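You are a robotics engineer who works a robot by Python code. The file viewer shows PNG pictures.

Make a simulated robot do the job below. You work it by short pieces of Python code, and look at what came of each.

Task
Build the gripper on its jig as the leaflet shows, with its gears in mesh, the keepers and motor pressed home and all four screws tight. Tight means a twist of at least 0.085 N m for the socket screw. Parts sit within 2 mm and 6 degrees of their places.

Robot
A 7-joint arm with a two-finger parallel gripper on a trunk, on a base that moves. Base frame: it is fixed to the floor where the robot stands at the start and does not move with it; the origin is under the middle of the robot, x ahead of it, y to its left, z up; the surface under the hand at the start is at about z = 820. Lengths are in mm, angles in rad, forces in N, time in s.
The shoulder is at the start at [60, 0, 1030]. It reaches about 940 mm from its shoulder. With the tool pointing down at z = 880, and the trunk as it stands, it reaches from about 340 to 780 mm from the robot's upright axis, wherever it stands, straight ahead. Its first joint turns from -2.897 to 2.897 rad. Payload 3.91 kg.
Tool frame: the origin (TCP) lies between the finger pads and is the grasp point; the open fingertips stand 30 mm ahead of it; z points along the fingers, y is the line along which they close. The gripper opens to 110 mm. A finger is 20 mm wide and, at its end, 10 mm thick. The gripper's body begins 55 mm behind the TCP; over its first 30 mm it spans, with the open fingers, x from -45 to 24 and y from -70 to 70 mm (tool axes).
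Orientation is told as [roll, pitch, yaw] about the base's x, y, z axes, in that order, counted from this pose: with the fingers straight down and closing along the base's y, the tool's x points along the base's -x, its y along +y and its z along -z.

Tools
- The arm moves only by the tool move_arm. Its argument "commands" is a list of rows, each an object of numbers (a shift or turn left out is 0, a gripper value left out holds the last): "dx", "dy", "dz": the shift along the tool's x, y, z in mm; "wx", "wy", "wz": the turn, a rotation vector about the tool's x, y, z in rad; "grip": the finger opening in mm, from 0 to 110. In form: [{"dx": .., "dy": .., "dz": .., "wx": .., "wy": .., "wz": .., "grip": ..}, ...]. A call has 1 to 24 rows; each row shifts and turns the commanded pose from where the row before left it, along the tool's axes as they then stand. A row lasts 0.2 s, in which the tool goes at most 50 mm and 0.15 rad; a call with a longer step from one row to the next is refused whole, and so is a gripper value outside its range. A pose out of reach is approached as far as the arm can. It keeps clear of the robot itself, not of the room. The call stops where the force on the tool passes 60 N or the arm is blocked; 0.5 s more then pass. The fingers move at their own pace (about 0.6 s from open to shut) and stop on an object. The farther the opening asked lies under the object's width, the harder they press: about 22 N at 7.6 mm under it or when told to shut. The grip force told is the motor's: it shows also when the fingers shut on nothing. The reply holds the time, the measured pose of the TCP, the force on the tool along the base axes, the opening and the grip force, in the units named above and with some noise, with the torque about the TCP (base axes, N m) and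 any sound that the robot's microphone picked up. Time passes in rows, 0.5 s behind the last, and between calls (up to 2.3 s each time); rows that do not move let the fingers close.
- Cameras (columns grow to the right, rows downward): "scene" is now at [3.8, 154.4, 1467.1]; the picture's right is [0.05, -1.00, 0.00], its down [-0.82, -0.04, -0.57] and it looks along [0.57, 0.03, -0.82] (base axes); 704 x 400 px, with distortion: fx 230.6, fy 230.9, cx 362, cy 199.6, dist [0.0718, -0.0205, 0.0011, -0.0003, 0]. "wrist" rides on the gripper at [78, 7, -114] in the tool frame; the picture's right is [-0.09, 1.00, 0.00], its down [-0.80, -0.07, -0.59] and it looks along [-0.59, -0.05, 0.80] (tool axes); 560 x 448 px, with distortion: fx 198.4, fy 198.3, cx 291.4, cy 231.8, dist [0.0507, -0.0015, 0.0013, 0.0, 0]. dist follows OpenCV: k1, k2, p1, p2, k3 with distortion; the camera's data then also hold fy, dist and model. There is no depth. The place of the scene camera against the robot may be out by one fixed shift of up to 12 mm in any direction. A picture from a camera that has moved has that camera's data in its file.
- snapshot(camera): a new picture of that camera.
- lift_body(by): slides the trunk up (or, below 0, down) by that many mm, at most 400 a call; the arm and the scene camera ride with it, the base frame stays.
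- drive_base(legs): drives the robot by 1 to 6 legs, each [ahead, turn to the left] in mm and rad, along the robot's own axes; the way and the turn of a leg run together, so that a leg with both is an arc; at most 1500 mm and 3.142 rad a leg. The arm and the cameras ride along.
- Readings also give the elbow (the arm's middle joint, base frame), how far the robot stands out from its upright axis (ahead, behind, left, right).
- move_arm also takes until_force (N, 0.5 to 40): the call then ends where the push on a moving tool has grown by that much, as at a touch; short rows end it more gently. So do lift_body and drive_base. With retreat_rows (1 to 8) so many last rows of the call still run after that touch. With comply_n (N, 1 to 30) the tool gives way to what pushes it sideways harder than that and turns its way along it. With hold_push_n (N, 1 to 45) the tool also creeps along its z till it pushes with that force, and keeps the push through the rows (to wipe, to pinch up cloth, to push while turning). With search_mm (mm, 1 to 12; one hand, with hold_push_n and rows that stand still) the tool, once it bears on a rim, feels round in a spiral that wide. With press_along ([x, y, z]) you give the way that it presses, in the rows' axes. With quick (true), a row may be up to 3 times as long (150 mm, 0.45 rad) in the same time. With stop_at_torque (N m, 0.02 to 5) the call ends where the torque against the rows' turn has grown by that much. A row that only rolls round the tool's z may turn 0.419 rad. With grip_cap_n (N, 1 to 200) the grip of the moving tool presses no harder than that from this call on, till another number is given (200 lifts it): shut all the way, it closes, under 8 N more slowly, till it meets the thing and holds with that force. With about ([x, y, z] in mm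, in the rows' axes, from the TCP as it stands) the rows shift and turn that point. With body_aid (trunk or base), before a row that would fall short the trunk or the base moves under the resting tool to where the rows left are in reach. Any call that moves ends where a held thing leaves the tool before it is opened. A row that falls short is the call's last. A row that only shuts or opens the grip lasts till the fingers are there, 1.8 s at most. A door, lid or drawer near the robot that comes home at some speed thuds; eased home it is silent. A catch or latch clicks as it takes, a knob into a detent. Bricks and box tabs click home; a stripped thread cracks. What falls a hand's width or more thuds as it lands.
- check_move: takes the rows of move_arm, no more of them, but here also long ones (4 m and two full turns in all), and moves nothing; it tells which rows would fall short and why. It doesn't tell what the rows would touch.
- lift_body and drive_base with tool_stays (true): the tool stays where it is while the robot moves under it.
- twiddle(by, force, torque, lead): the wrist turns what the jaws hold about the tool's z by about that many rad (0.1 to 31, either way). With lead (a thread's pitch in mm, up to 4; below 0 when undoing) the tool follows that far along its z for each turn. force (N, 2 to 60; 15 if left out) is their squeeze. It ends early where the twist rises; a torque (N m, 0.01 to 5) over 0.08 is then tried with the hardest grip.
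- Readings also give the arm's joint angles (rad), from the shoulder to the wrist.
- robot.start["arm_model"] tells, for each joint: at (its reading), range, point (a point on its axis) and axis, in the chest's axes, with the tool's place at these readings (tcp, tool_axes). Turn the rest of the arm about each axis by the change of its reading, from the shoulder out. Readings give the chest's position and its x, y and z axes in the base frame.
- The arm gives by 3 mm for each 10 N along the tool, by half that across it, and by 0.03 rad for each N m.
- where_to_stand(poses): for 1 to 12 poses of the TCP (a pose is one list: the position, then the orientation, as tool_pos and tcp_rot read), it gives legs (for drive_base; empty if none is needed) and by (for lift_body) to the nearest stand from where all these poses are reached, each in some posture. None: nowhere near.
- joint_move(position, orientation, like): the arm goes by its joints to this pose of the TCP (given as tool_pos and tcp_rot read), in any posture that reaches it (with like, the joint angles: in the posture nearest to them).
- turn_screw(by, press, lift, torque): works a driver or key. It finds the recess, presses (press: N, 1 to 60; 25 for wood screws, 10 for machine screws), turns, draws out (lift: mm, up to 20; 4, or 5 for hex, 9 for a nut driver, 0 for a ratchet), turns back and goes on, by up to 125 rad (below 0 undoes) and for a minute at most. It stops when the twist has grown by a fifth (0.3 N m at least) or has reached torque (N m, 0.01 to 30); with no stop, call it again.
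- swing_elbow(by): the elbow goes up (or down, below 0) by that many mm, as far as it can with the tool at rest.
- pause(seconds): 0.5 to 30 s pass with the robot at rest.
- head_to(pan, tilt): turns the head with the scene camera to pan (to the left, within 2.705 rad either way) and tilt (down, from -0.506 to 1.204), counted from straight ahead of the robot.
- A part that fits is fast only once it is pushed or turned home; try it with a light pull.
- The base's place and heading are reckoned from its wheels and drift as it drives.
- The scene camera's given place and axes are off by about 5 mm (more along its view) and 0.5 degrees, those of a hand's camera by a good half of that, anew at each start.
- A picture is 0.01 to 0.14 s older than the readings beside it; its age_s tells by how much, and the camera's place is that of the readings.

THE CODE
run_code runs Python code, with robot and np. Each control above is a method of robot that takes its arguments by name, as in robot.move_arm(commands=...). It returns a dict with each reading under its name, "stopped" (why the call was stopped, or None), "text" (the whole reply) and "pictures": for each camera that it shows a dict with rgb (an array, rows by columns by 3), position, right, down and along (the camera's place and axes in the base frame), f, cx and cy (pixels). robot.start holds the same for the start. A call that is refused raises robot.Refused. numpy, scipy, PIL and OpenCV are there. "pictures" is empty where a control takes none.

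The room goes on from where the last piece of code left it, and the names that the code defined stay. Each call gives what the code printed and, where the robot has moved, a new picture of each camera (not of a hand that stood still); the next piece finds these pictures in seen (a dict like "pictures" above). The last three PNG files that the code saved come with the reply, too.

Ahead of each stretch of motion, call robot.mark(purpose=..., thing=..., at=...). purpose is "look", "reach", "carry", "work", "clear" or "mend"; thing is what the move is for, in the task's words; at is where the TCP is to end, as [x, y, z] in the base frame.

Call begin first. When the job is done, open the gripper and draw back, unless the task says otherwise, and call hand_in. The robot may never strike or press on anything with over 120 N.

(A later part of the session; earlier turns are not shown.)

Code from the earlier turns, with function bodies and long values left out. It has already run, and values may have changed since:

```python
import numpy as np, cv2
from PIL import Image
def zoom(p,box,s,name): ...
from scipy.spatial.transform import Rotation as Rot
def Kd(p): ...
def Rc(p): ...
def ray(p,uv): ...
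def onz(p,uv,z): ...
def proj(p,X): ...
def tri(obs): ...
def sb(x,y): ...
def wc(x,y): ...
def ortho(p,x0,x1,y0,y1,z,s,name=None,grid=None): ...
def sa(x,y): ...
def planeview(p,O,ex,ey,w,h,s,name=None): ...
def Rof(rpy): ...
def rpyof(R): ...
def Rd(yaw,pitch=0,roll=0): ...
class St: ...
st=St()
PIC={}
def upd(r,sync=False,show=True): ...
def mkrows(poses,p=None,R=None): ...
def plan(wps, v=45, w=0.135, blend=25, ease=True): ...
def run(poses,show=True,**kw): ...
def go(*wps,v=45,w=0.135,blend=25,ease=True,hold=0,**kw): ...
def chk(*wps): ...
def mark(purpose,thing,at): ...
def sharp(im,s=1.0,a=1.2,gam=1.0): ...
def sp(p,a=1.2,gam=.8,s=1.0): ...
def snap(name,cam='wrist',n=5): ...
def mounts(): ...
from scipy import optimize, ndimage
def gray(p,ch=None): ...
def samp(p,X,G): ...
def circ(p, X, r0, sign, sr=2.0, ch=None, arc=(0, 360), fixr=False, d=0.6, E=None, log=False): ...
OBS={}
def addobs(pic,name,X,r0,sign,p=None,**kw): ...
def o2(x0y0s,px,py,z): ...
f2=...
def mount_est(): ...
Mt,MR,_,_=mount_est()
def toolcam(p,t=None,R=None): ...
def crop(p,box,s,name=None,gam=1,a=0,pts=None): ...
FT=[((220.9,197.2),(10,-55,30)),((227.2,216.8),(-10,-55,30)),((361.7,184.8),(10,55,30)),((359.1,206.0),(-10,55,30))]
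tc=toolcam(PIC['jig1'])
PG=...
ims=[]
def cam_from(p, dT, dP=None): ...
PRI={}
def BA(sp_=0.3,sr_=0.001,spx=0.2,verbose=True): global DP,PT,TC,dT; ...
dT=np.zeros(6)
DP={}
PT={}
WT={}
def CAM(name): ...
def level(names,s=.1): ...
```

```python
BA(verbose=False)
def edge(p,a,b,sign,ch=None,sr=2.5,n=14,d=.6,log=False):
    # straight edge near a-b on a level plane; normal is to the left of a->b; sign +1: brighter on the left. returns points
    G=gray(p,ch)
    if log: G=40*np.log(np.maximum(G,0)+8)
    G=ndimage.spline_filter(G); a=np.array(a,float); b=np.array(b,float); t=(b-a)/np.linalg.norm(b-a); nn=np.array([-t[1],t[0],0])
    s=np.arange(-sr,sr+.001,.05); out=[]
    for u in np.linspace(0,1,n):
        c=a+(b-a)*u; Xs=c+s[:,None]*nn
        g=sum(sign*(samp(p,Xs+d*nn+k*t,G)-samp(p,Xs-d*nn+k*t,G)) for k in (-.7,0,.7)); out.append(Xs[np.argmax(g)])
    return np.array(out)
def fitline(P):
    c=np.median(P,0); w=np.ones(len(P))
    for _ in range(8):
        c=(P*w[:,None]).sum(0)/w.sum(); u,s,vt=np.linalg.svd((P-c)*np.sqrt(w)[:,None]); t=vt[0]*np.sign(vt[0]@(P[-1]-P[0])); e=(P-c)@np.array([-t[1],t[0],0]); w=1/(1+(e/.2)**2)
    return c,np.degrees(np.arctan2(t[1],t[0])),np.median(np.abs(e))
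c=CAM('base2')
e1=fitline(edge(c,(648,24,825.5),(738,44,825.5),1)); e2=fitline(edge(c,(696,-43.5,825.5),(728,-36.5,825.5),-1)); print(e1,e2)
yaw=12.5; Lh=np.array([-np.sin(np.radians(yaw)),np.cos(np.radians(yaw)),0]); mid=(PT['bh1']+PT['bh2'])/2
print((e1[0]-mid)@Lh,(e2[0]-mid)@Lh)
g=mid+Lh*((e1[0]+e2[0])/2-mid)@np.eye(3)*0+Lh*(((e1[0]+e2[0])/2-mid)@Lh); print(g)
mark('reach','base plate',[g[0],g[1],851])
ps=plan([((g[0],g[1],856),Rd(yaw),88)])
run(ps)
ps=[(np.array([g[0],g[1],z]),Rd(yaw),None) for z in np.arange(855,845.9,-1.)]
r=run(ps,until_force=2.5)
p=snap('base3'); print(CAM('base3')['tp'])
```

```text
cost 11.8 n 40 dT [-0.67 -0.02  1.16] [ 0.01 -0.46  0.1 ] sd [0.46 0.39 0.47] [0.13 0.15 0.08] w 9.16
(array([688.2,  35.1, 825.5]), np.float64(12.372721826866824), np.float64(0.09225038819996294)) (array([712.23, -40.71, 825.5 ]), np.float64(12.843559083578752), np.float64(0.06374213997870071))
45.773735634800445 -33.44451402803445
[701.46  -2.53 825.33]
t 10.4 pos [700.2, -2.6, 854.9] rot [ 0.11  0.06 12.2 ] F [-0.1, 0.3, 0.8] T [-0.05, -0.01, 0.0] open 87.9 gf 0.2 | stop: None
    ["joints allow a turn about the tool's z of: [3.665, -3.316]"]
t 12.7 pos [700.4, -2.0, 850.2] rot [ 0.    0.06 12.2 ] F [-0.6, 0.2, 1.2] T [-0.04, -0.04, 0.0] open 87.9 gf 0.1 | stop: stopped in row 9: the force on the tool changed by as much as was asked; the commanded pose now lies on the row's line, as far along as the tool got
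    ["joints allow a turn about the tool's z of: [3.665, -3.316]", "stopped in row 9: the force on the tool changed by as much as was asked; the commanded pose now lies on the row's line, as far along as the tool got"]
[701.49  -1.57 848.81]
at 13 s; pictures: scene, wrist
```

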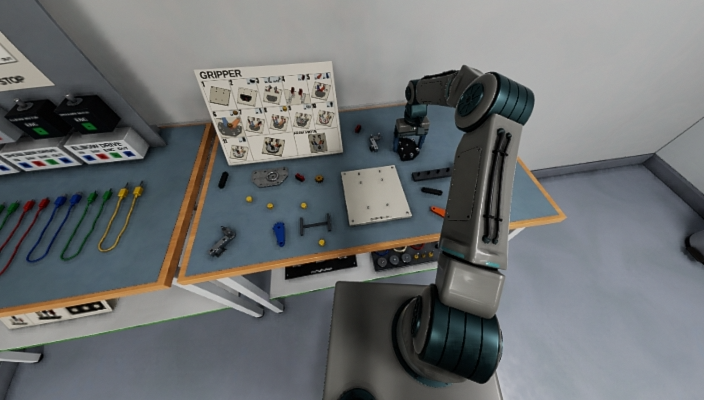

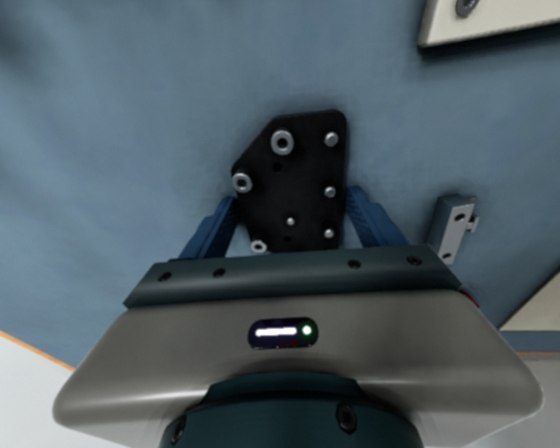

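```python
st.p=np.array([g[0],g[1],849.5]); st.R=Rd(yaw); PIC['base3']['cmd']=(st.p.copy(),st.R.copy())
def camtp(name): return cam_from(PIC[name],np.zeros(6))
def poses_():
  for k,w in PIC.items():
    if 'cmd' in w and w['rgb'].shape[0]==448:
        c=camtp(k); print(k,'read-cmd',w['r']['tool_pos']-w['cmd'][0],'cam-cmd',c['tp']-w['cmd'][0],np.degrees(Rot.from_matrix(c['tR']@w['cmd'][1].T).as_rotvec()),np.degrees(Rot.from_matrix(Rof(w['r']['tcp_rot'])@w['cmd'][1].T).as_rotvec()))
def run(poses,show=True,**kw):
    r=None
    k=int(np.ceil(len(poses)/24)); m=int(np.ceil(len(poses)/k))
    for i in range(0,len(poses),m):
        ch=poses[i:i+m]; p0=st.p.copy(); R0_=st.R.copy()
        r=robot.move_arm(commands=mkrows(ch),**kw)
        upd(r,show=False)
        if r['stopped'] and "lies on the row's line" in r['stopped']:
            P=[p0]+[np.array(c[0],float) for c in ch]; RR=[R0_]+[c[1] for c in ch]; best=None
            for j in range(len(ch)):
                d=P[j+1]-P[j]; t=np.clip((st.mp-P[j])@d/max(d@d,1e-9),0,1); x=P[j]+t*d; e=np.linalg.norm(x-st.mp)
                if best is None or e<best[0]: best=(e,x,RR[j+1] if t>.5 else RR[j])
            st.p,st.R=best[1],best[2].copy()
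        elif not r['stopped']:
            st.p=np.array(ch[-1][0],float); st.R=ch[-1][1].copy()
        if show: say(r)
        if r['stopped']: break
    return r
def say(r):
    print('t',r['t'],'pos',r['tool_pos'],'rot',np.round(np.degrees(r['tcp_rot']),2),'F',r['ft_force'],'T',r['ft_torque'],'open',r['opening'],'gf',r['grasp_force'],'| stop:',r['stopped'])
    known=('t:','tool_pos','tcp_rot','ft_force','ft_torque','opening','grasp_force','joint angles','elbow','trunk travel','robot x','stands out','chest','head pan','joints allow')
    ex=[l for l in r['text'].split('\n') if not l.startswith(known) and l!=r['stopped']]
    if ex: print('   ',ex)
def grip(g,**kw): return run([(st.p.copy(),st.R.copy(),g)],**kw)
run([(st.p+[0,0,1.0],st.R,None),(st.p+[0,0,1.0],st.R,60)])
p=snap('base4')
mark('carry','base plate',[417,111,859])
go((st.p+[0,0,45],None))
p=snap('base5'); poses_()
a=crop(PIC['base4'],(200,90,390,270),4,gam=.6,a=1); b=crop(PIC['base5'],(200,90,390,270),4,gam=.6,a=1)
Image.fromarray(np.hstack([a,b])).save('a.png')
```

```text
t 14.1 pos [699.2, -2.4, 851.8] rot [ 0.    0.06 12.2 ] F [-0.6, 0.2, -0.2] T [-0.01, 0.04, 0.01] open 79.8 gf 22.5 | stop: None
t 15.2 pos [699.0, -2.1, 896.8] rot [ 0.11  0.06 12.2 ] F [0.0, -0.1, -2.5] T [0.02, 0.03, -0.02] open 79.8 gf 22.1 | stop: None
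base1 read-cmd [-1.5 -1.   0.1] cam-cmd [-0.56 -1.1  -0.9 ] [0.11 0.05 0.11] [ 0.07 -0.04  0.05]
base2 read-cmd [-0.6 -0.4 -1.5] cam-cmd [-1.19 -0.47  0.06] [ 0.14  0.16 -0.25] [ 0.1   0.08 -0.2 ]
base3 read-cmd [-1.06  0.53  0.7 ] cam-cmd [ 0.03  0.96 -0.69] [ 0.06  0.11 -0.24] [-0.01  0.06 -0.3 ]
base4 read-cmd [-2.26  0.13  1.3 ] cam-cmd [-1.2   0.47  0.61] [-0.    0.03 -0.28] [-0.01  0.06 -0.3 ]
base5 read-cmd [-2.46  0.43  1.3 ] cam-cmd [-1.34 -0.61  0.77] [-0.04  0.05 -0.36] [ 0.1   0.08 -0.3 ]
at 15 s; pictures: scene, wrist, a.png
```

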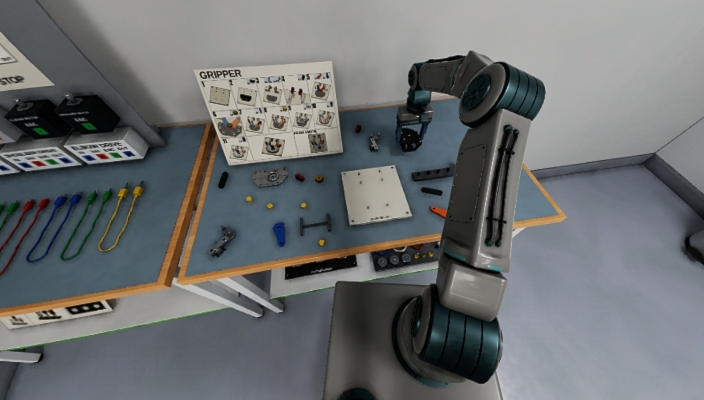

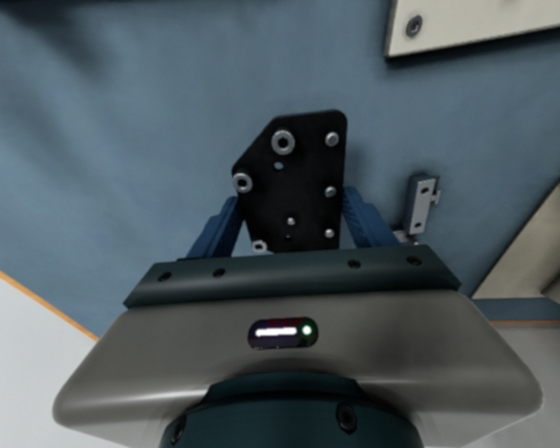

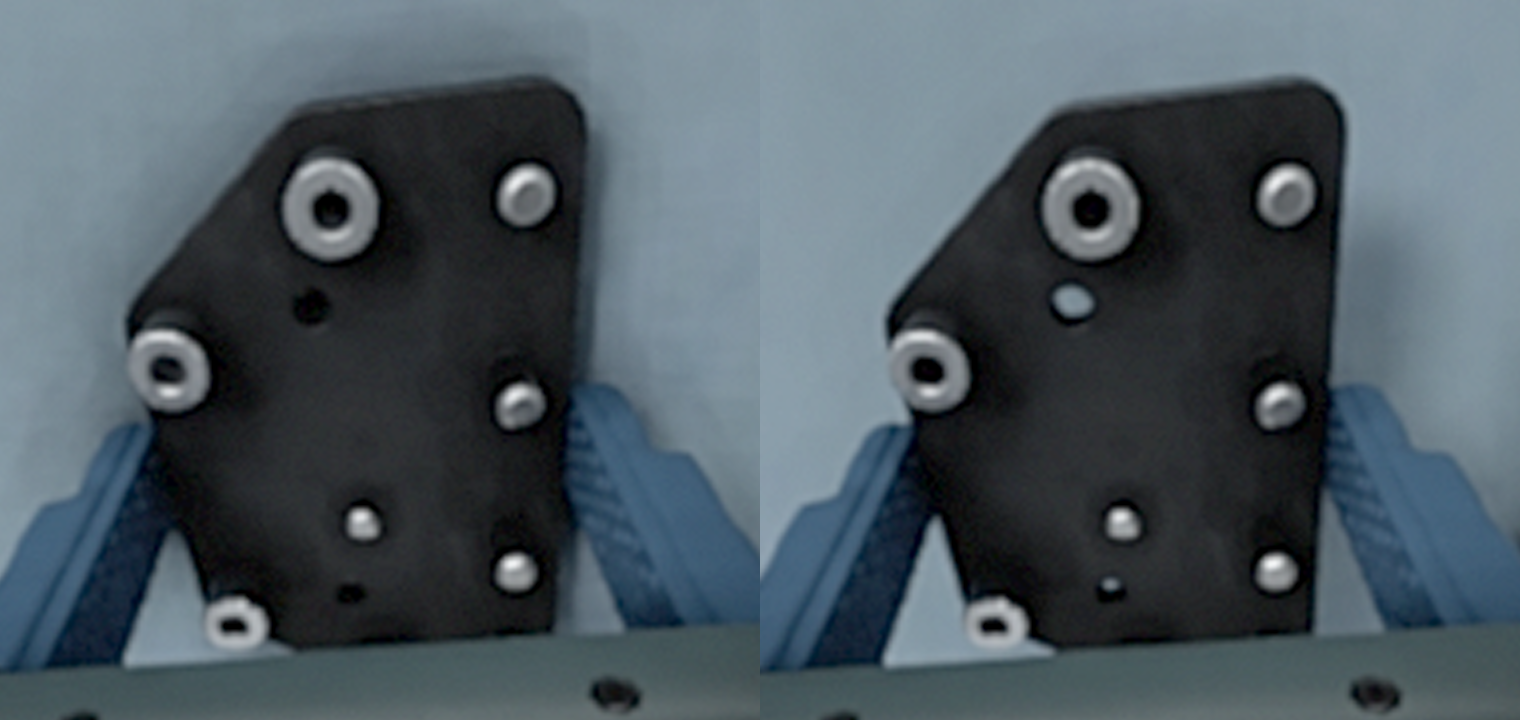

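```python
yawJ=12.7
c=CAM('jig1')
for k in ('pNL','pNR'): print(circ(c,np.array(PG[k])+[2.5,0,4],3,1,sr=2.5,arc=(100,350)))
pn=np.array([418.3,112.5]); UJ=np.array([np.cos(np.radians(yawJ)),np.sin(np.radians(yawJ))])
q=np.r_[pn+UJ*6.2,882]
chk(((600,40,905),Rd(-20)),(q,Rd(yawJ-90)))
go(((560,50,905),Rd(-30)),(q+[0,0,12],Rd(yawJ-90)),(q,None),blend=40)
p=snap('jig2')
ortho(sp(CAM('jig2'),gam=.8),330,630,-30,290,828,4.5,'a.png',50); print(st.r['joint angles'])
```

```text
(array([413.41, 145.7 , 832.  ]), np.float64(3.7343367507245193), np.float64(4.614593768993151))
(array([426.31,  82.14, 832.  ]), np.float64(2.8517915458251752), np.float64(4.7588388576189145))
every row is in reach
t 18.4 pos [423.9, 114.7, 881.8] rot [  0.06   0.   -77.18] F [0.2, 0.2, -2.6] T [-0.01, 0.01, -0.02] open 79.8 gf 21.6 | stop: None
[-0.159, 0.374, 0.168, 2.244, -0.119, 0.532, 1.765]
at 18 s; pictures: scene, wrist, a.png
```

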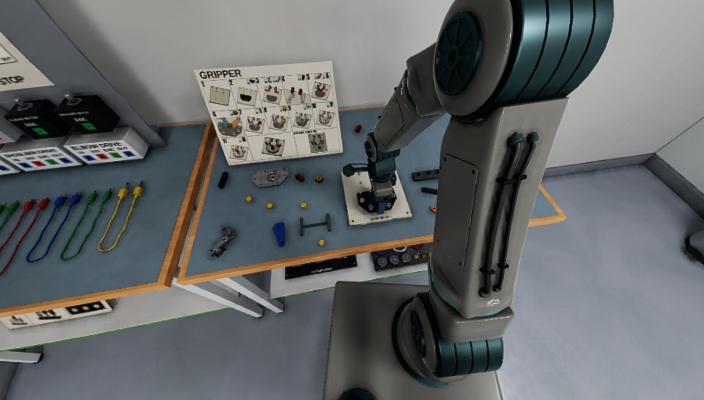

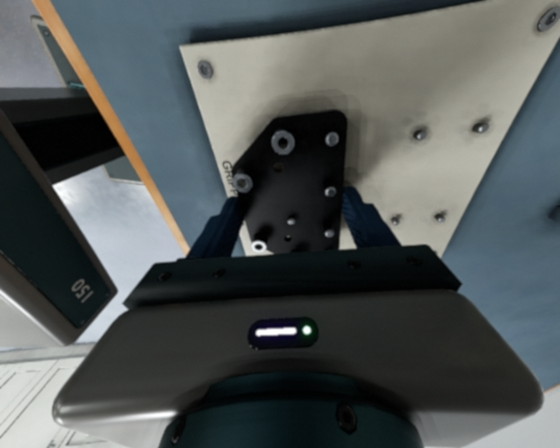

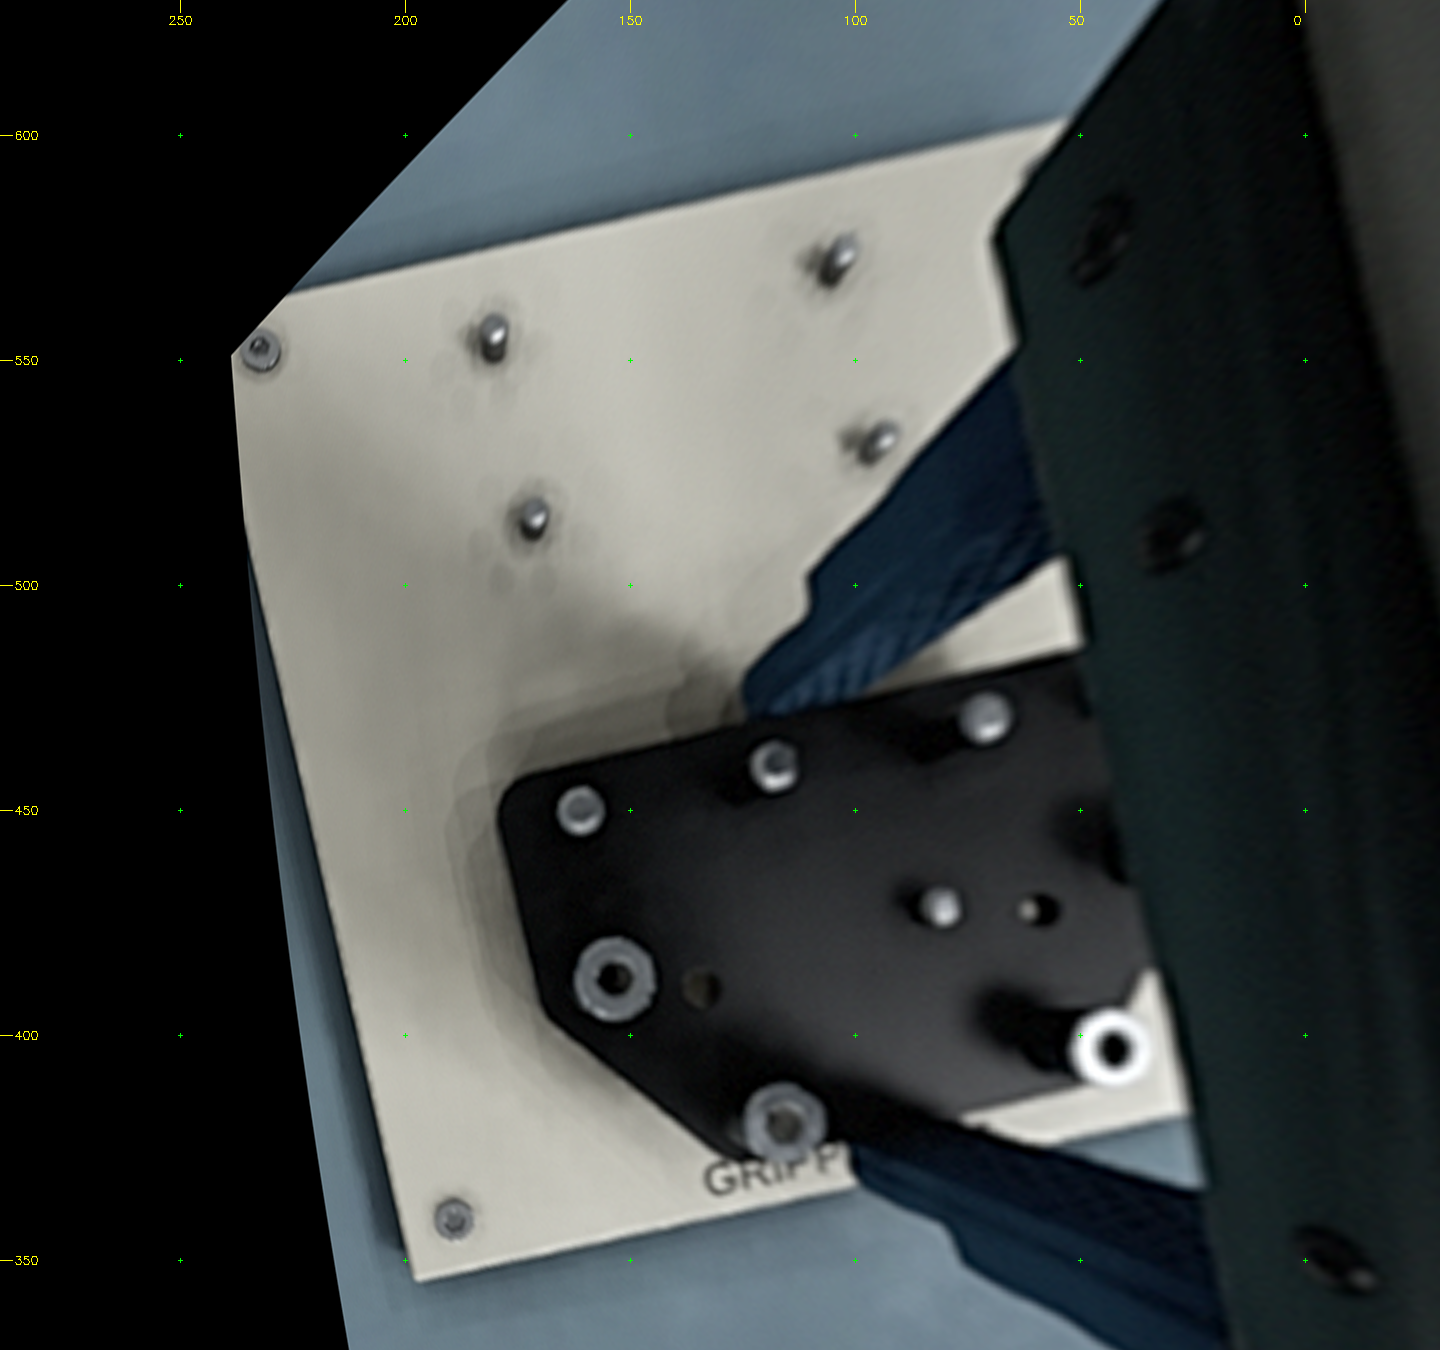

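```python
JG=np.array([474.6,124.8,np.radians(12.6),110.,100.,828.,0.])  # cx,cy,yaw,halfU,halfL,z,edge bias px
def jaxes(J=None):
    J=JG if J is None else J
    return np.array([J[0],J[1],J[5]]),np.array([np.cos(J[2]),np.sin(J[2]),0]),np.array([-np.sin(J[2]),np.cos(J[2]),0])
def jcorners(J=None):
    J=JG if J is None else J; o,u,l=jaxes(J)
    return np.array([o+a*J[3]*u+b*J[4]*l for a,b in ((-1,-1),(1,-1),(1,1),(-1,1))])  # ccw: inside on the left
EOBS={}
def jig_edges(name,sr=2.5,step=6):
    c=CAM(name); F=c['f32'] if 'f32' in c else c['rgb'].astype(np.float32); G=ndimage.spline_filter(F[...,0]); C=jcorners(); out=[]
    s=np.arange(-sr,sr+.001,.04)
    for i in range(4):
        a,b=C[i],C[(i+1)%4]; Ln=np.linalg.norm(b-a); t=(b-a)/Ln; nn=np.array([-t[1],t[0],0])
        if (c['position']-a)@nn<3: continue   # side face would show
        for d in np.arange(5,Ln-4,step):
            x=a+t*d; uv=proj(c,np.array([x,x+nn*4.5,x-nn*4.5,x+nn]))
            if (uv[:,0]<3).any() or (uv[:,0]>556).any() or (uv[:,1]<3).any() or (uv[:,1]>262).any(): continue
            dd=.7/np.linalg.norm(uv[3]-uv[0])
            Xs=x+s[:,None]*nn
            g=sum(samp(c,Xs+dd*nn+k*t,G)-samp(c,Xs-dd*nn+k*t,G) for k in (-1,0,1))/3; j=np.argmax(g)
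            if j<3 or j>len(s)-4 or g[j]<18: continue
            X=Xs[j]; pi,po=proj(c,np.array([X+nn*4*dd,X-nn*5*dd]))
            ci=F[int(round(pi[1])),int(round(pi[0]))] if 0<=pi[0]<559 and 0<=pi[1]<447 else None
            co=F[int(round(po[1])),int(round(po[0]))] if 0<=po[0]<559 and 0<=po[1]<447 else None
            if ci is None or co is None: continue
            if not (ci[0]>90 and ci[0]>ci[2]*1.02 and co[2]>co[0]*1.08 and co[0]>.45*co[2]): continue
            out.append((i,proj(c,X)))
    EOBS[name]=out; return out
def BA(sp_=0.55,sr_=0.0012,spx=0.2,verbose=True):
    global dT,DP,PT,TC,JG
    cnt={}
    for a,b in OBS: cnt[b]=cnt.get(b,0)+1
    pts=[b for b in sorted(cnt) if cnt[b]>1]; pics=sorted({a for a,b in OBS if b in pts}|{a for a in EOBS if EOBS[a]})
    X0=[PT[b] if b in PT else tri([(CAM(a),uv) for (a,bb),uv in OBS.items() if bb==b])[0] for b in pts]
    x0=np.r_[dT,9.,JG,np.concatenate([DP.get(a,np.zeros(6)) for a in pics]),np.ravel(X0)]
    idx={a:[(pts.index(b),uv,WT.get((a,b),1)) for (aa,b),uv in OBS.items() if aa==a and b in pts] for a in pics}
    EN={}
    for a in pics:
        if EOBS.get(a):
            K,d=Kd(PIC[a]); n=cv2.undistortPointsIter(np.array([u for _,u in EOBS[a]]).reshape(-1,1,2),K,d,None,None,(3,50,1e-9)).reshape(-1,2)
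            EN[a]=(np.array([i for i,_ in EOBS[a]]),np.c_[n,np.ones(len(n))])
    n0=14
    def unp(x): return x[:6],x[6],x[7:14],x[n0:n0+6*len(pics)].reshape(-1,6),x[n0+6*len(pics):].reshape(-1,3)
    cache={}
    def f(x,det=False):
        t,w,J,P,X=unp(x); r=[t[:3]/2.,t[3:]/.005,(P[:,:3]/sp_).ravel(),(P[:,3:]/sr_).ravel(),[(w-9)/.5,J[6]/.3,(J[5]-828)/1.5]]; D={}; C=jcorners(J)
        for a,dp in zip(pics,P):
            ii=[i for i,_,_ in idx[a]]; key=(t.tobytes(),dp.tobytes(),J.tobytes() if a in EN else 0,X[ii].tobytes())
            if a in cache and cache[a][0]==key and not det: r+=cache[a][1]; continue
            q=cam_from(PIC[a],t,dp); rr=[]
            if idx[a]:
                e=proj(q,X[ii])-np.array([u for _,u,_ in idx[a]])
                rr.append((e*np.array([k for _,_,k in idx[a]])[:,None]/spx).ravel()); D[a]=e
            if a in EN:
                Cc=(C-q['position'])@np.array([q['right'],q['down'],q['along']]).T; N=np.cross(Cc,np.roll(Cc,-1,0)); N/=np.linalg.norm(N[:,:2],axis=1,keepdims=True)
                e=198.4*(N[EN[a][0]]*EN[a][1]).sum(1)-J[6]; rr.append(e/.35); D['e'+a]=e
            r+=rr
            if a not in cache or np.array_equal(x,cache.get('x')): cache[a]=(key,rr)
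        c=toolcam(PIC['jig1'],Mt+t[:3],Rot.from_rotvec(t[3:]).as_matrix()@MR)
        e=proj(c,np.array([[np.sign(X_[0])*w,X_[1],X_[2]] for _,X_ in FT]))-np.array([u for u,_ in FT]); r.append(e.ravel()/.4); D['ft']=e
        d=dict(zip(pts,X)); d['J']=J
        for k,fn in PRI.items(): r.append(np.atleast_1d(fn(d)))
        return D if det else np.concatenate(r)
    xs=np.r_[[1]*3,[.003]*3,1,[1,1,.003,1,1,1,1],([1]*3+[.003]*3)*len(pics),[1]*(3*len(pts))]
    def jac(x):
        cache.clear(); f0=f(x); Jm=np.zeros((len(f0),len(x)))
        for i in range(len(x)):
            y=x.copy(); y[i]+=1e-4*xs[i]; Jm[:,i]=(f(y)-f0)/(1e-4*xs[i])
        return Jm
    o=optimize.least_squares(f,x0,jac=jac,loss='soft_l1',f_scale=1.5,x_scale=xs,ftol=1e-6)
    t,w,J,P,X=unp(o.x); dT=t.copy(); DP.update(dict(zip(pics,P))); PT.update(dict(zip(pts,X))); JG=J.copy()
    TC=toolcam(PIC['jig1'],Mt+t[:3],Rot.from_rotvec(t[3:]).as_matrix()@MR)
    C=np.linalg.inv(o.jac.T@o.jac); sd=np.sqrt(np.diag(C))
    print('cost',round(o.cost,1),'n',len(o.fun)-len(x0),'dT',t[:3],np.degrees(t[3:]),'sd',sd[:3],np.degrees(sd[3:6]),'w',round(w,2)); print('JG',JG,np.degrees(JG[2]).round(2),sd[7:14])
    if verbose:
        D=f(o.x,True)
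        for a in pics:
            print(a,DP[a][:3],np.degrees(DP[a][3:]),'rms',np.sqrt((D[a]**2).mean()).round(2) if a in D else '','edge',(len(D['e'+a]),np.median(np.abs(D['e'+a])).round(2)) if 'e'+a in D else '',[(pts[i],e.round(2).tolist()) for (i,_,_),e in zip(idx[a],D.get(a,[])) if np.abs(e).max()>.5])
        print('ft',D['ft'].ravel())
        if verbose>1:
            for b,s_ in zip(pts,sd[n0+6*len(pics):].reshape(-1,3)): print(b,PT[b],s_)
def toJ(X): o,u,l=jaxes(); X=np.array(X,float)-o; return np.stack([X@u,X@l,X[...,2]],-1)
def frJ(x): o,u,l=jaxes(); x=np.array(x,float); return o+x[...,0:1]*u+x[...,1:2]*l+x[...,2:3]*np.array([0,0,1.])
for k in f2:
    for pic in ('base3','base4'):
        if pic=='base4' and k!='fRh1': continue
        if pic=='base3' and k in ('so1','bp1'): continue
        addobs(pic,k,PT[k],f2[k][2],f2[k][3],p=CAM(pic),sr=1.5)
        if k.startswith('bp'): WT[(pic,k)]=.3
addobs('base5','fRh1',PT['fRh1'],2.6,1,p=CAM('base5'),sr=1.5); addobs('base5','jFR',PT['jFR'],4.5,1,p=CAM('base5'))
addobs('jig2','jNL',(359.5,189.3,829.8),4.3,1,p=CAM('jig2')); addobs('jig2','jFL',PT['jFL'],4.3,1,p=CAM('jig2'),arc=(150,400))
for k in list(OBS):
    if k[1].startswith('j'): WT[k]=.5
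for it in range(2):
    for n in ('w0','jig1','jig2','base1','base2','base3','base4','base5'): jig_edges(n)
    BA(verbose=2*it)
```

```text
base3 bh1 [734.45  -0.96 825.33] r 3.33 s 1.2 [287.04 238.46]
base3 bh2 [672.43 -15.01 825.33] r 3.28 s 1.6 [276.78 166.88]
base3 so2 [735.12 -24.76 838.62] r 2.77 s 6.1 [257.87 246.47]
base3 so3 [681.08 -36.8  838.62] r 2.82 s 5.7 [241.2 182.7]
base3 so4 [653.67 -12.8  838.62] r 2.81 s 6.9 [281.85 142.81]
base3 fRh1 [689.84 120.39 836.1 ] r 2.94 s 5.8 [459.05 216.69]
base4 fRh1 [689.94 120.92 836.1 ] r 2.98 s 5.8 [457.34 216.64]
base3 bp2 [712.36  28.53 841.68] r 3.54 s 6.1 [328.44 233.19]
base3 bp3 [678.78  21.25 841.67] r 3.64 s 6.1 [329.69 191.74]
base3 bp4 [647.78  14.19 841.67] r 3.57 s 6.9 [330.9  139.15]
base3 bp5 [712.61  -0.84 829.98] r 2.90 s 6.5 [290.14 220.97]
base5 fRh1 [689.6  119.73 836.1 ] r 2.79 s 5.4 [424.32 190.04]
base5 jFR [590.92  59.46 829.85] r 4.53 s 7.0 [413.57  26.29]
jig2 jNL [359.9  189.36 829.8 ] r 4.63 s 5.7 [205.16  69.2 ]
jig2 jFL [549.78 231.23 829.87] r 4.18 s 4.7 [545.98  20.23]
cost 20.2 n 267 dT [-0.9  -0.27  0.87] [-0.08 -0.32  0.07] sd [0.35 0.35 0.43] [0.1  0.09 0.1 ] w 9.15
JG [474.68 125.09   0.22 110.07  99.85 828.59   0.05] 12.62 [0.49 0.41 0.   0.73 0.54 1.07 0.22]
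cost 20.6 n 267 dT [-0.91 -0.26  0.87] [-0.07 -0.32  0.07] sd [0.35 0.35 0.43] [0.1  0.09 0.1 ] w 9.15
JG [474.68 125.09   0.22 110.06  99.84 828.59   0.05] 12.62 [0.49 0.41 0.   0.73 0.54 1.07 0.22]
base1 [0.16 0.1  0.16] [0.01 0.01 0.02] rms 0.08 edge  []
base2 [ 0.41 -0.13 -1.1 ] [-0.04 -0.01  0.  ] rms 0.09 edge  []
base3 [-0.9  -0.69  0.52] [ 0.02  0.01 -0.03] rms 0.06 edge  []
base4 [-0.36 -0.13 -0.33] [-0.01  0.    0.01] rms 0.03 edge  []
base5 [-0.05  0.7   0.34] [0.02 0.   0.  ] rms 0.04 edge  []
jig1 [ 0.12 -0.13 -0.27] [-0.01  0.01 -0.  ] rms 0.18 edge (80, np.float64(0.05)) []
jig2 [ 0.44  0.19 -0.02] [0.   0.   0.01] rms 0.07 edge (70, np.float64(0.07)) []
w0 [-0.05  0.1   0.27] [ 0.   -0.02  0.01] rms 0.25 edge (52, np.float64(0.04)) []
ft [-0.11 -0.2   0.2  -0.3   0.03  0.5  -0.23  0.3 ]
bh1 [734.62  -1.56 824.28] [1.17 0.38 1.74]
bh2 [672.04 -15.69 824.28] [0.63 0.37 1.74]
bp1 [744.26  35.44 840.59] [1.6  0.78 1.99]
bp2 [712.68  28.43 840.58] [1.26 0.67 1.97]
bp3 [678.62  20.92 840.59] [0.86 0.58 1.98]
bp4 [647.16  13.85 840.58] [0.54 0.51 1.98]
bp5 [712.54  -1.51 829.16] [2.07 0.51 3.62]
fRh1 [690.07 122.11 834.61] [0.66 1.07 1.36]
jFL [551.17 231.98 829.14] [0.64 0.51 0.76]
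jFR [590.35  60.73 829.13] [0.41 0.39 0.75]
jNL [360.07 189.68 829.15] [0.63 0.51 0.76]
jNR [398.83  17.28 829.15] [0.54 0.63 0.76]
so1 [750.46   8.17 837.57] [1.24 0.43 1.57]
so2 [735.53 -25.73 837.56] [1.15 0.42 1.56]
so3 [680.9  -37.96 837.56] [0.69 0.47 1.57]
so4 [653.1  -13.55 837.56] [0.49 0.36 1.57]
at 18 s; pictures: none, as the robot has not moved
```

```python
PRI['jig']=lambda d:[(d['J'][3]-110)/.1,(d['J'][4]-100)/.1,(d['J'][5]-828)/.4,(np.linalg.norm(d['bh1']-d['bh2'])-64)/.2]
BA(verbose=2)
def view(p,O,ex,ey,w,h,s,gam=.8,a=1.0,grid=None,marks=None,name=None):
    # picture's right = ex, up = ey
    q=dict(p); q['rgb']=sharp(p['rgb'],1,a,gam); im=planeview(q,np.array(O,float),np.array(ex,float),np.array(ey,float),w,h,s).copy()
    def px(x,y): return (int(round((x-w[0])*s*16)),int(round((h[1]-y)*s*16)))
    if grid:
        for x in np.arange(np.ceil(w[0]/grid)*grid,w[1],grid):
            for y in np.arange(np.ceil(h[0]/grid)*grid,h[1],grid): cv2.circle(im,px(x,y),16,(0,255,0),-1,cv2.LINE_AA,4)
            cv2.putText(im,'%g'%x,(px(x,0)[0]//16-8,12),0,.4,(255,255,0),1)
        for y in np.arange(np.ceil(h[0]/grid)*grid,h[1],grid): cv2.putText(im,'%g'%y,(2,px(0,y)[1]//16+4),0,.4,(255,255,0),1)
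    if marks:
        for m in marks:
            X=np.array(m[0],float); r=m[1]; col=m[2] if len(m)>2 else (255,0,255); an=np.linspace(0,2*np.pi,40)
            P=X+r*(np.cos(an)[:,None]*ex+np.sin(an)[:,None]*ey) if X.ndim==1 else X
            n=np.cross(ex,ey); c=p['position']; t=((O-c)@n)/((P-c)@n); P=c+(P-c)*t[:,None]-O
            cv2.polylines(im,[np.array([px(x@ex,x@ey) for x in P],np.int32)],False,col,1,cv2.LINE_AA,4)
    if name: Image.fromarray(im).save(name)
    return im
# jig frame used from here on: X = to the right, Y = away from the robot, Z above the jig's top
def JF(): o,u,l=jaxes(); return o,-l,u
def J2W(x): o,ex,ey=JF(); x=np.array(x,float); return o+x[...,0:1]*ex+x[...,1:2]*ey+x[...,2:3]*np.array([0,0,1.])
def W2J(X): o,ex,ey=JF(); X=np.array(X,float)-o; return np.stack([X@ex,X@ey,X[...,2]],-1)
def jview(p,c,hw,s,z=0,marks=None,**kw):
    o,ex,ey=JF(); hw=(hw,hw) if np.isscalar(hw) else hw
    if marks: marks=[(J2W(m[0]),)+tuple(m[1:]) for m in marks]
    return view(p,o+[0,0,z],ex,ey,(c[0]-hw[0],c[0]+hw[0]),(c[1]-hw[1],c[1]+hw[1]),s,marks=marks,**kw)
def hs(L_): h=min(i.shape[0] for i in L_); return np.hstack([i[:h] for i in L_])
def vs(L_): w=min(i.shape[1] for i in L_); return np.vstack([i[:,:w] for i in L_])
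def save(im,n): Image.fromarray(im).save(n)
pg=[(-32,-58),(32,-58),(-39,47),(39,47),(-39,87),(39,87)]
save(vs([hs([jview(CAM(n),c,8,16,grid=2,gam=1) for c in pg]) for n in ('jig1','jig2')]),'a.png')
```

```text
cost 21.2 n 271 dT [-0.92 -0.21  0.98] [-0.05 -0.32  0.05] sd [0.35 0.35 0.36] [0.1  0.09 0.1 ] w 9.15
JG [474.85 125.03   0.22 110.03  99.98 828.17   0.08] 12.64 [0.46 0.38 0.   0.1  0.09 0.35 0.18]
base1 [0.15 0.08 0.1 ] [0.01 0.01 0.02] rms 0.08 edge  []
base2 [ 0.42 -0.13 -1.1 ] [-0.04 -0.02  0.  ] rms 0.09 edge  []
base3 [-0.89 -0.71  0.56] [ 0.02  0.01 -0.02] rms 0.06 edge  []
base4 [-0.34 -0.13 -0.32] [-0.01  0.    0.01] rms 0.03 edge  []
base5 [-0.05  0.69  0.33] [0.02 0.   0.  ] rms 0.04 edge  []
jig1 [ 0.02 -0.2  -0.23] [-0.01  0.01  0.  ] rms 0.18 edge (80, np.float64(0.05)) []
jig2 [ 0.6   0.29 -0.28] [-0.    0.    0.01] rms 0.06 edge (70, np.float64(0.07)) []
w0 [-0.06  0.12  0.26] [-0.   -0.02  0.  ] rms 0.25 edge (52, np.float64(0.04)) []
ft [-0.15 -0.17  0.15 -0.28  0.07  0.58 -0.19  0.37]
bh1 [734.4   -1.58 824.51] [0.53 0.38 0.84]
bh2 [671.96 -15.69 824.51] [0.45 0.35 0.87]
bp1 [744.1   35.39 840.67] [1.43 0.75 1.77]
bp2 [712.58  28.38 840.66] [1.14 0.64 1.76]
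bp3 [678.56  20.87 840.67] [0.79 0.56 1.76]
bp4 [647.15  13.8  840.65] [0.51 0.49 1.76]
bp5 [712.43  -1.53 829.28] [1.99 0.51 3.46]
fRh1 [689.99 121.96 834.62] [0.58 0.88 1.12]
jFL [551.07 232.02 828.99] [0.63 0.47 0.71]
jFR [590.36  60.68 828.99] [0.4  0.39 0.7 ]
jNL [360.25 189.72 829.  ] [0.58 0.5  0.71]
jNR [398.77  17.12 829.  ] [0.5  0.57 0.71]
so1 [750.28   8.15 837.7 ] [0.9  0.42 1.15]
so2 [735.38 -25.7  837.69] [0.85 0.4  1.15]
so3 [680.84 -37.93 837.69] [0.56 0.41 1.15]
so4 [653.07 -13.56 837.69] [0.44 0.35 1.15]
at 18 s; pictures: a.png
```

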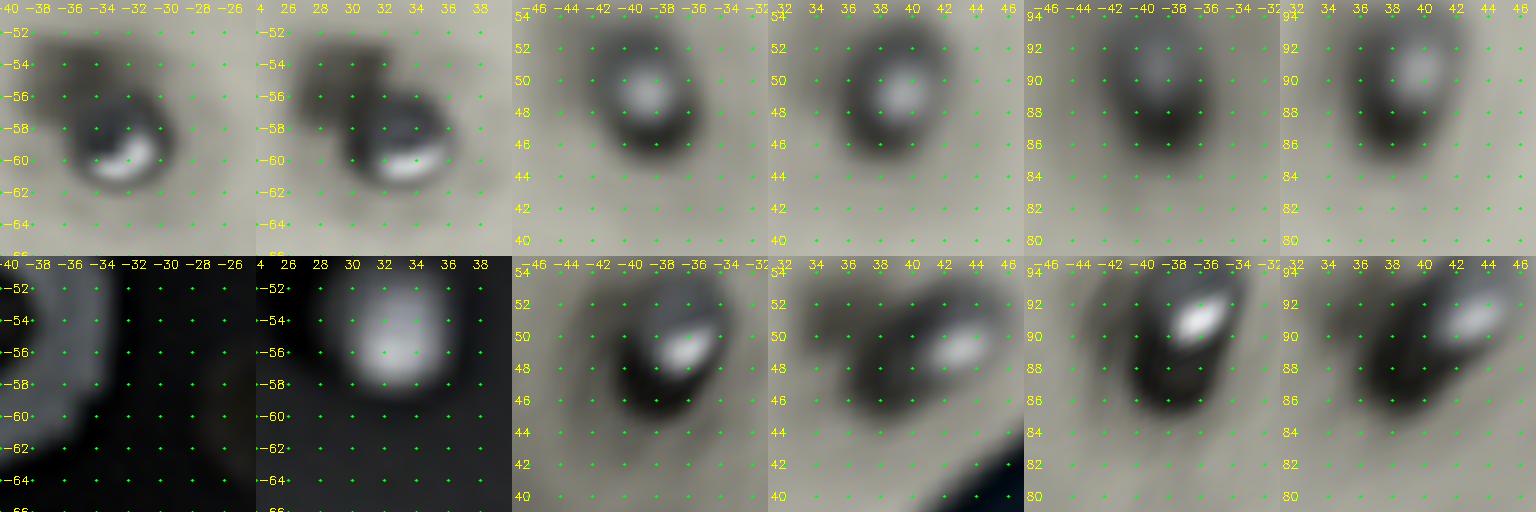

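```python
ex=PT['bh1']-PT['bh2']; ex[2]=0; ex/=np.linalg.norm(ex); ey=np.array([-ex[1],ex[0],0]); o=(PT['bh1']+PT['bh2'])/2
BM={k:np.array([(PT[k]-o)@ex,(PT[k]-o)@ey,PT[k][2]-o[2]]) for k in f2 if k!='fRh1'}
for k,v in BM.items(): print(k,v)
def fitpose(c,obs,o0,R0_,sz=.5,st_=.005,sxy=10,sy=.2,verbose=True):
    # obs: list of (model point, uv, weight); returns world pose
    M=np.array([o[0] for o in obs],float); UV=np.array([o[1] for o in obs]); Wt=np.array([o[2] for o in obs])[:,None]
    def pose(x): return o0+x[:3],Rot.from_rotvec(x[3:]).as_matrix()@R0_
    def f(x):
        o,R=pose(x); return np.r_[((proj(c,M@R.T+o)-UV)*Wt/.2).ravel(),x[:2]/sxy,x[2]/sz,x[3:5]/st_,x[5]/sy]
    s=optimize.least_squares(f,np.zeros(6),loss='soft_l1',f_scale=1.5,x_scale=[1,1,1,.01,.01,.01]); o,R=pose(s.x)
    if verbose: print('fit d',s.x[:3],np.degrees(s.x[3:]),'res',(proj(c,M@R.T+o)-UV).ravel())
    return o,R
def RJ(): o,ex,ey=JF(); return np.array([ex,ey,[0,0,1.]]).T
def plate_in(name,ks=('so2','so3','so4','bp2','bp3','bp4','bp5','bh1','bh2'),o0=None,R=None):
    c=CAM(name)
    if o0 is None: o0=c['tp']+c['tR']@inh[0]; R=c['tR']@inh[1]
    obs=[]
    for k in ks:
        X,r,s=circ(c,o0+R@BM[k],f2[k][2] if k[:2]!='bp' else 3.4,f2[k][3],sr=1.5); obs.append((BM[k],proj(c,X),1 if k[:2]=='so' else .4))
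    o,R=fitpose(c,obs,o0,R); return o,R,c
c=CAM('base4'); Rp=np.array([ex,ey,[0,0,1.]]).T
o4,R4,c=plate_in('base4',o0=o,R=Rp); inh=(c['tR'].T@(o4-c['tp']),c['tR'].T@R4); print(inh[0])
o5,R5,c=plate_in('base5',ks=('so2','so3','so4','bp2','bp3','bp4','bp5')); print(c['tR'].T@(o5-c['tp']))
o6,R6,c=plate_in('jig2',ks=('so2','so3','so4','bp2','bp3','bp4','bp5')); print(c['tR'].T@(o6-c['tp']))
print('plate in jig',W2J(o6),np.degrees(Rot.from_matrix(RJ().T@R6).as_rotvec()),'tp',c['tp'],st.p)
```

```text
bh1 [32.01  0.    0.  ]
bh2 [-32.01   0.    -0.  ]
so1 [49.64  5.99 13.19]
so2 [ 27.64 -23.75  13.18]
so3 [-28.25 -23.65  13.18]
so4 [-49.96   6.24  13.18]
bp1 [49.62 33.91 16.16]
bp2 [17.32 34.03 16.15]
bp3 [-17.51  34.2   16.16]
bp4 [-49.71  34.24  16.15]
bp5 [10.59  4.89  4.77]
fit d [-0.62  0.45  1.11] [-0.07 -0.18 -0.01] res [-0.01 -0.13  0.09 -0.   -0.06  0.08  0.09  0.08  0.1   0.05 -0.06 -0.03  0.01 -0.17 -0.08 -0.07 -0.15 -0.04]
[-1.33 -6.41 25.18]
fit d [-0.04  0.02  0.13] [-0.07 -0.05  0.03] res [-0.02 -0.03  0.03 -0.04 -0.05  0.07  0.02  0.12  0.27  0.02 -0.04 -0.1   0.07 -0.12]
[-1.29 -6.38 25.05]
fit d [-0.18  0.11  0.53] [ 0.03  0.07 -0.02] res [-0.14  0.02  0.37  0.03 -0.13 -0.08 -0.03 -0.02 -0.06  0.32 -0.19  0.21  0.49 -0.82]
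[-1.18 -6.55 24.65]
plate in jig [ -1.11 -57.38  29.2 ] [-0.15 -0.12  0.49] tp [424.75 116.12 882.02] [424.35 113.86 882.  ]
at 18 s; pictures: none, as the robot has not moved
```

```python
def correct(o,R,ot,Rt,yaw_only=True):
    # commanded pose that takes the held part from (o,R) to (ot,Rt)
    w=Rot.from_matrix(Rt@R.T).as_rotvec()
    if yaw_only: w[:2]=0
    D=Rot.from_rotvec(w).as_matrix()
    return ot+D@(st.p-o),D@st.R
def down(dz,f=4,step=1.5,**kw):
    n=int(np.ceil(dz/step)); return run([(st.p-[0,0,dz*(i+1)/n],st.R,None) for i in range(n)],until_force=f,**kw)
q,R=correct(o6,R6,J2W([0,-58.8,14]),RJ())
mark('carry','base plate',q-[0,0,9])
go((q,R),v=20)
p=snap('jig3'); jig_edges('jig3'); BA(verbose=0)
o7,R7,c=plate_in('jig3',ks=('so2','so3','so4','bp2','bp3','bp4')); print(c['tR'].T@(o7-c['tp']))
print('plate in jig',W2J(o7),np.degrees(Rot.from_matrix(RJ().T@R7).as_rotvec()),'tp',c['tp'],st.p,DP['jig3'])
```

```text
t 19.0 pos [422.6, 114.2, 867.2] rot [  0.     0.06 -77.52] F [1.4, -0.1, -2.2] T [0.03, 0.01, -0.01] open 79.6 gf 21.7 | stop: None
cost 25.7 n 328 dT [-0.75 -0.16  0.84] [-0.04 -0.33  0.04] sd [0.33 0.34 0.35] [0.09 0.08 0.1 ] w 9.16
JG [474.48 124.92   0.22 110.03  99.97 828.14   0.13] 12.66 [0.4  0.34 0.   0.1  0.1  0.35 0.18]
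fit d [-0.12  0.23  0.64] [0.14 0.07 0.04] res [-0.07  0.03  0.4  -0.03 -0.11 -0.06 -0.06 -0.03 -0.11 -0.02 -0.24  0.25]
[-1.07 -6.47 24.54]
plate in jig [ -0.45 -59.65  14.57] [-0.06  0.07  0.2 ] tp [422.24 114.67 867.26] [423.2  112.42 866.8 ] [ 1.    0.49  0.3  -0.   -0.   -0.  ]
at 19 s; pictures: scene, wrist
```

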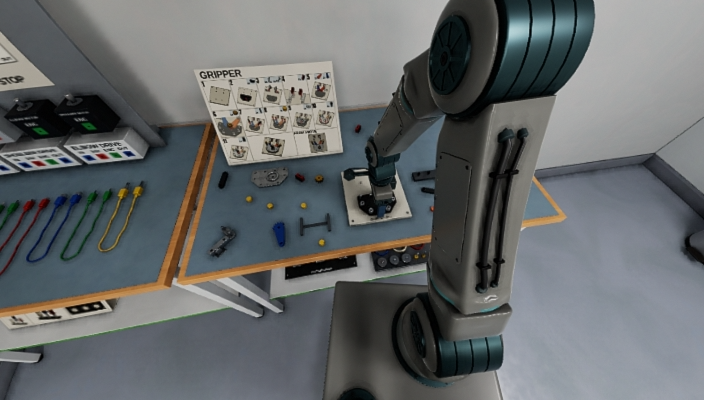

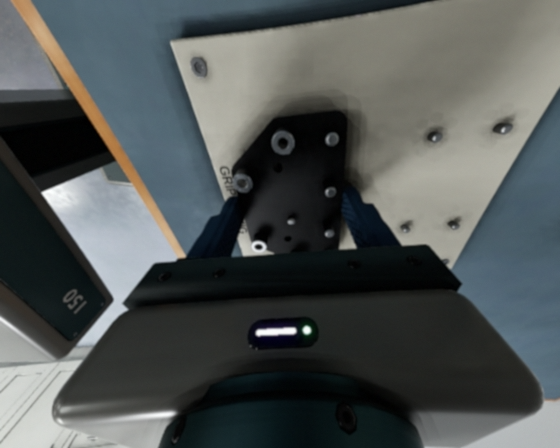

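```python
def slide(q,R,dz,f=5,step=1.5,**kw):
    # first row takes the trim, then straight down
    n=int(np.ceil(dz/step)); return run([(np.array(q)-[0,0,dz*(i+1)/n],R,None) for i in range(n)],until_force=f,**kw)
q,R=correct(o7,R7,J2W([-0.1,-59.0,14.57]),RJ())
r=slide(q,R,13,f=6)
p=snap('jig4'); jig_edges('jig4'); BA(verbose=0)
o8,R8,c=plate_in('jig4',ks=('so2','so3','so4','bp2','bp3','bp4')); print(c['tR'].T@(o8-c['tp']))
print('plate in jig',W2J(o8),np.degrees(Rot.from_matrix(RJ().T@R8).as_rotvec()),'tp',c['tp'],st.p,DP['jig4'])
jview(c,(0,-55),(70,45),10,z=5,gam=.55,grid=10,name='a.png');
```

```text
t 20.9 pos [423.2, 113.2, 862.6] rot [ -0.06  -0.06 -78.09] F [-0.3, 0.0, -2.8] T [0.0, 0.02, -0.01] open 79.5 gf 22.0 | stop: stopped in row 7: the force on the tool changed by as much as was asked; the commanded pose now lies on the row's line, as far along as the tool got
cost 28.9 n 379 dT [-0.71 -0.09  0.8 ] [-0.01 -0.32  0.03] sd [0.32 0.34 0.34] [0.09 0.07 0.1 ] w 9.16
JG [474.28 124.81   0.22 110.04  99.96 828.16   0.16] 12.67 [0.35 0.31 0.   0.1  0.1  0.34 0.18]
fit d [-0.11  0.29  0.67] [0.11 0.08 0.07] res [-0.06  0.01  0.33 -0.01 -0.1  -0.05 -0.08  0.06 -0.07 -0.09 -0.28  0.22]
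[-1.02 -6.45 24.51]
plate in jig [ -0.14 -59.13   9.13] [-0.17 -0.04 -0.28] tp [422.67 114.29 861.79] [423.92 112.2  862.6 ] [ 0.37  0.45 -0.15  0.    0.   -0.  ]
at 21 s; pictures: scene, wrist, a.png
```

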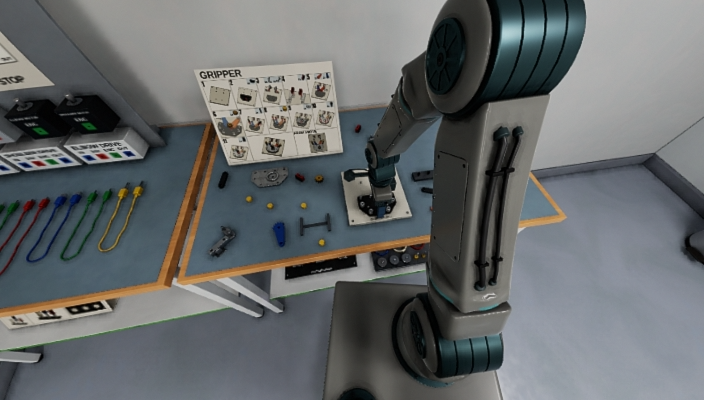

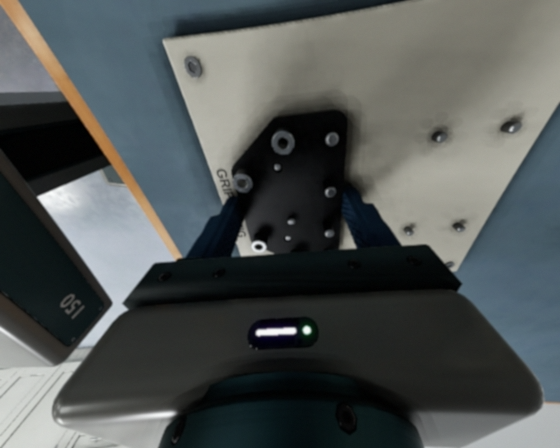

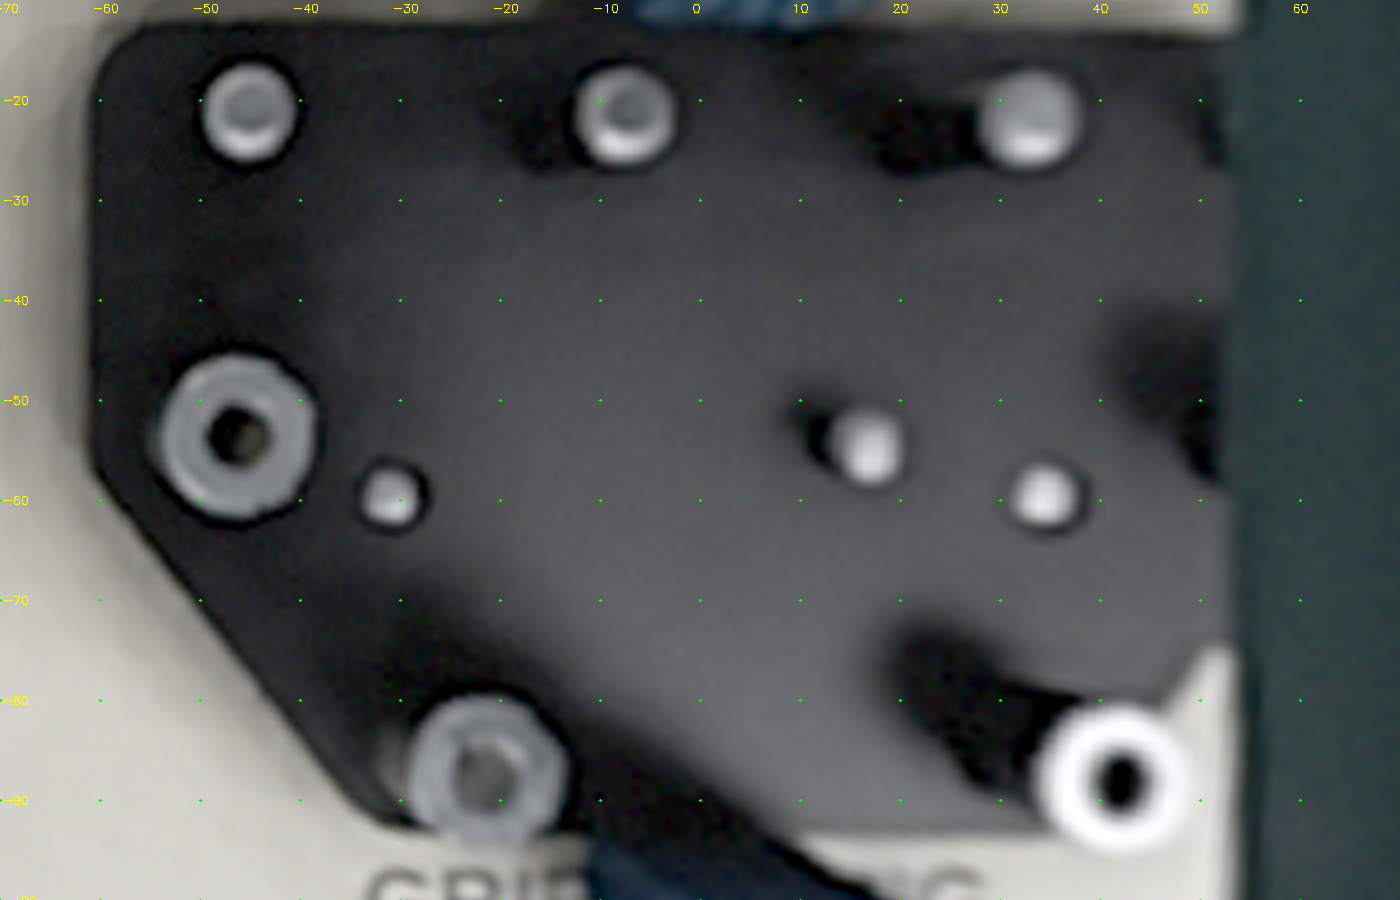

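```python
r=slide(st.p,st.R,7,f=10,step=.7)
p=snap('jig5'); jig_edges('jig5'); BA(verbose=0)
o8,R8,c=plate_in('jig5',ks=('so2','so3','so4','bp2','bp3','bp4')); print(c['tR'].T@(o8-c['tp']))
print('plate in jig',W2J(o8),np.degrees(Rot.from_matrix(RJ().T@R8).as_rotvec()),'tp',c['tp'],st.p,DP['jig5'])
jview(c,(0,-55),(70,45),10,z=6,gam=.55,grid=10,name='a.png');
```

```text
t 22.5 pos [423.1, 113.1, 862.6] rot [ -0.06   0.06 -78.09] F [-0.5, -0.3, -2.8] T [0.0, 0.04, 0.02] open 79.5 gf 22.1 | stop: stopped in row 5: the force on the tool changed by as much as was asked; the commanded pose now lies on the row's line, as far along as the tool got
cost 31.1 n 430 dT [-0.68 -0.04  0.77] [ 0.01 -0.32  0.02] sd [0.31 0.34 0.33] [0.09 0.07 0.1 ] w 9.17
JG [474.18 124.76   0.22 110.04  99.96 828.16   0.18] 12.68 [0.31 0.29 0.   0.1  0.1  0.34 0.18]
fit d [-0.11  0.35  0.68] [0.02 0.05 0.02] res [-0.09 -0.07  0.3   0.11 -0.08 -0.12 -0.07  0.04 -0.   -0.02 -0.3   0.26]
[-0.96 -6.44 24.49]
plate in jig [ -0.07 -59.21   9.15] [-0.17 -0.11 -0.36] tp [422.52 114.06 861.79] [423.92 112.2  862.6 ] [ 0.28  0.26 -0.09  0.    0.   -0.  ]
at 22 s; pictures: scene, wrist, a.png
```

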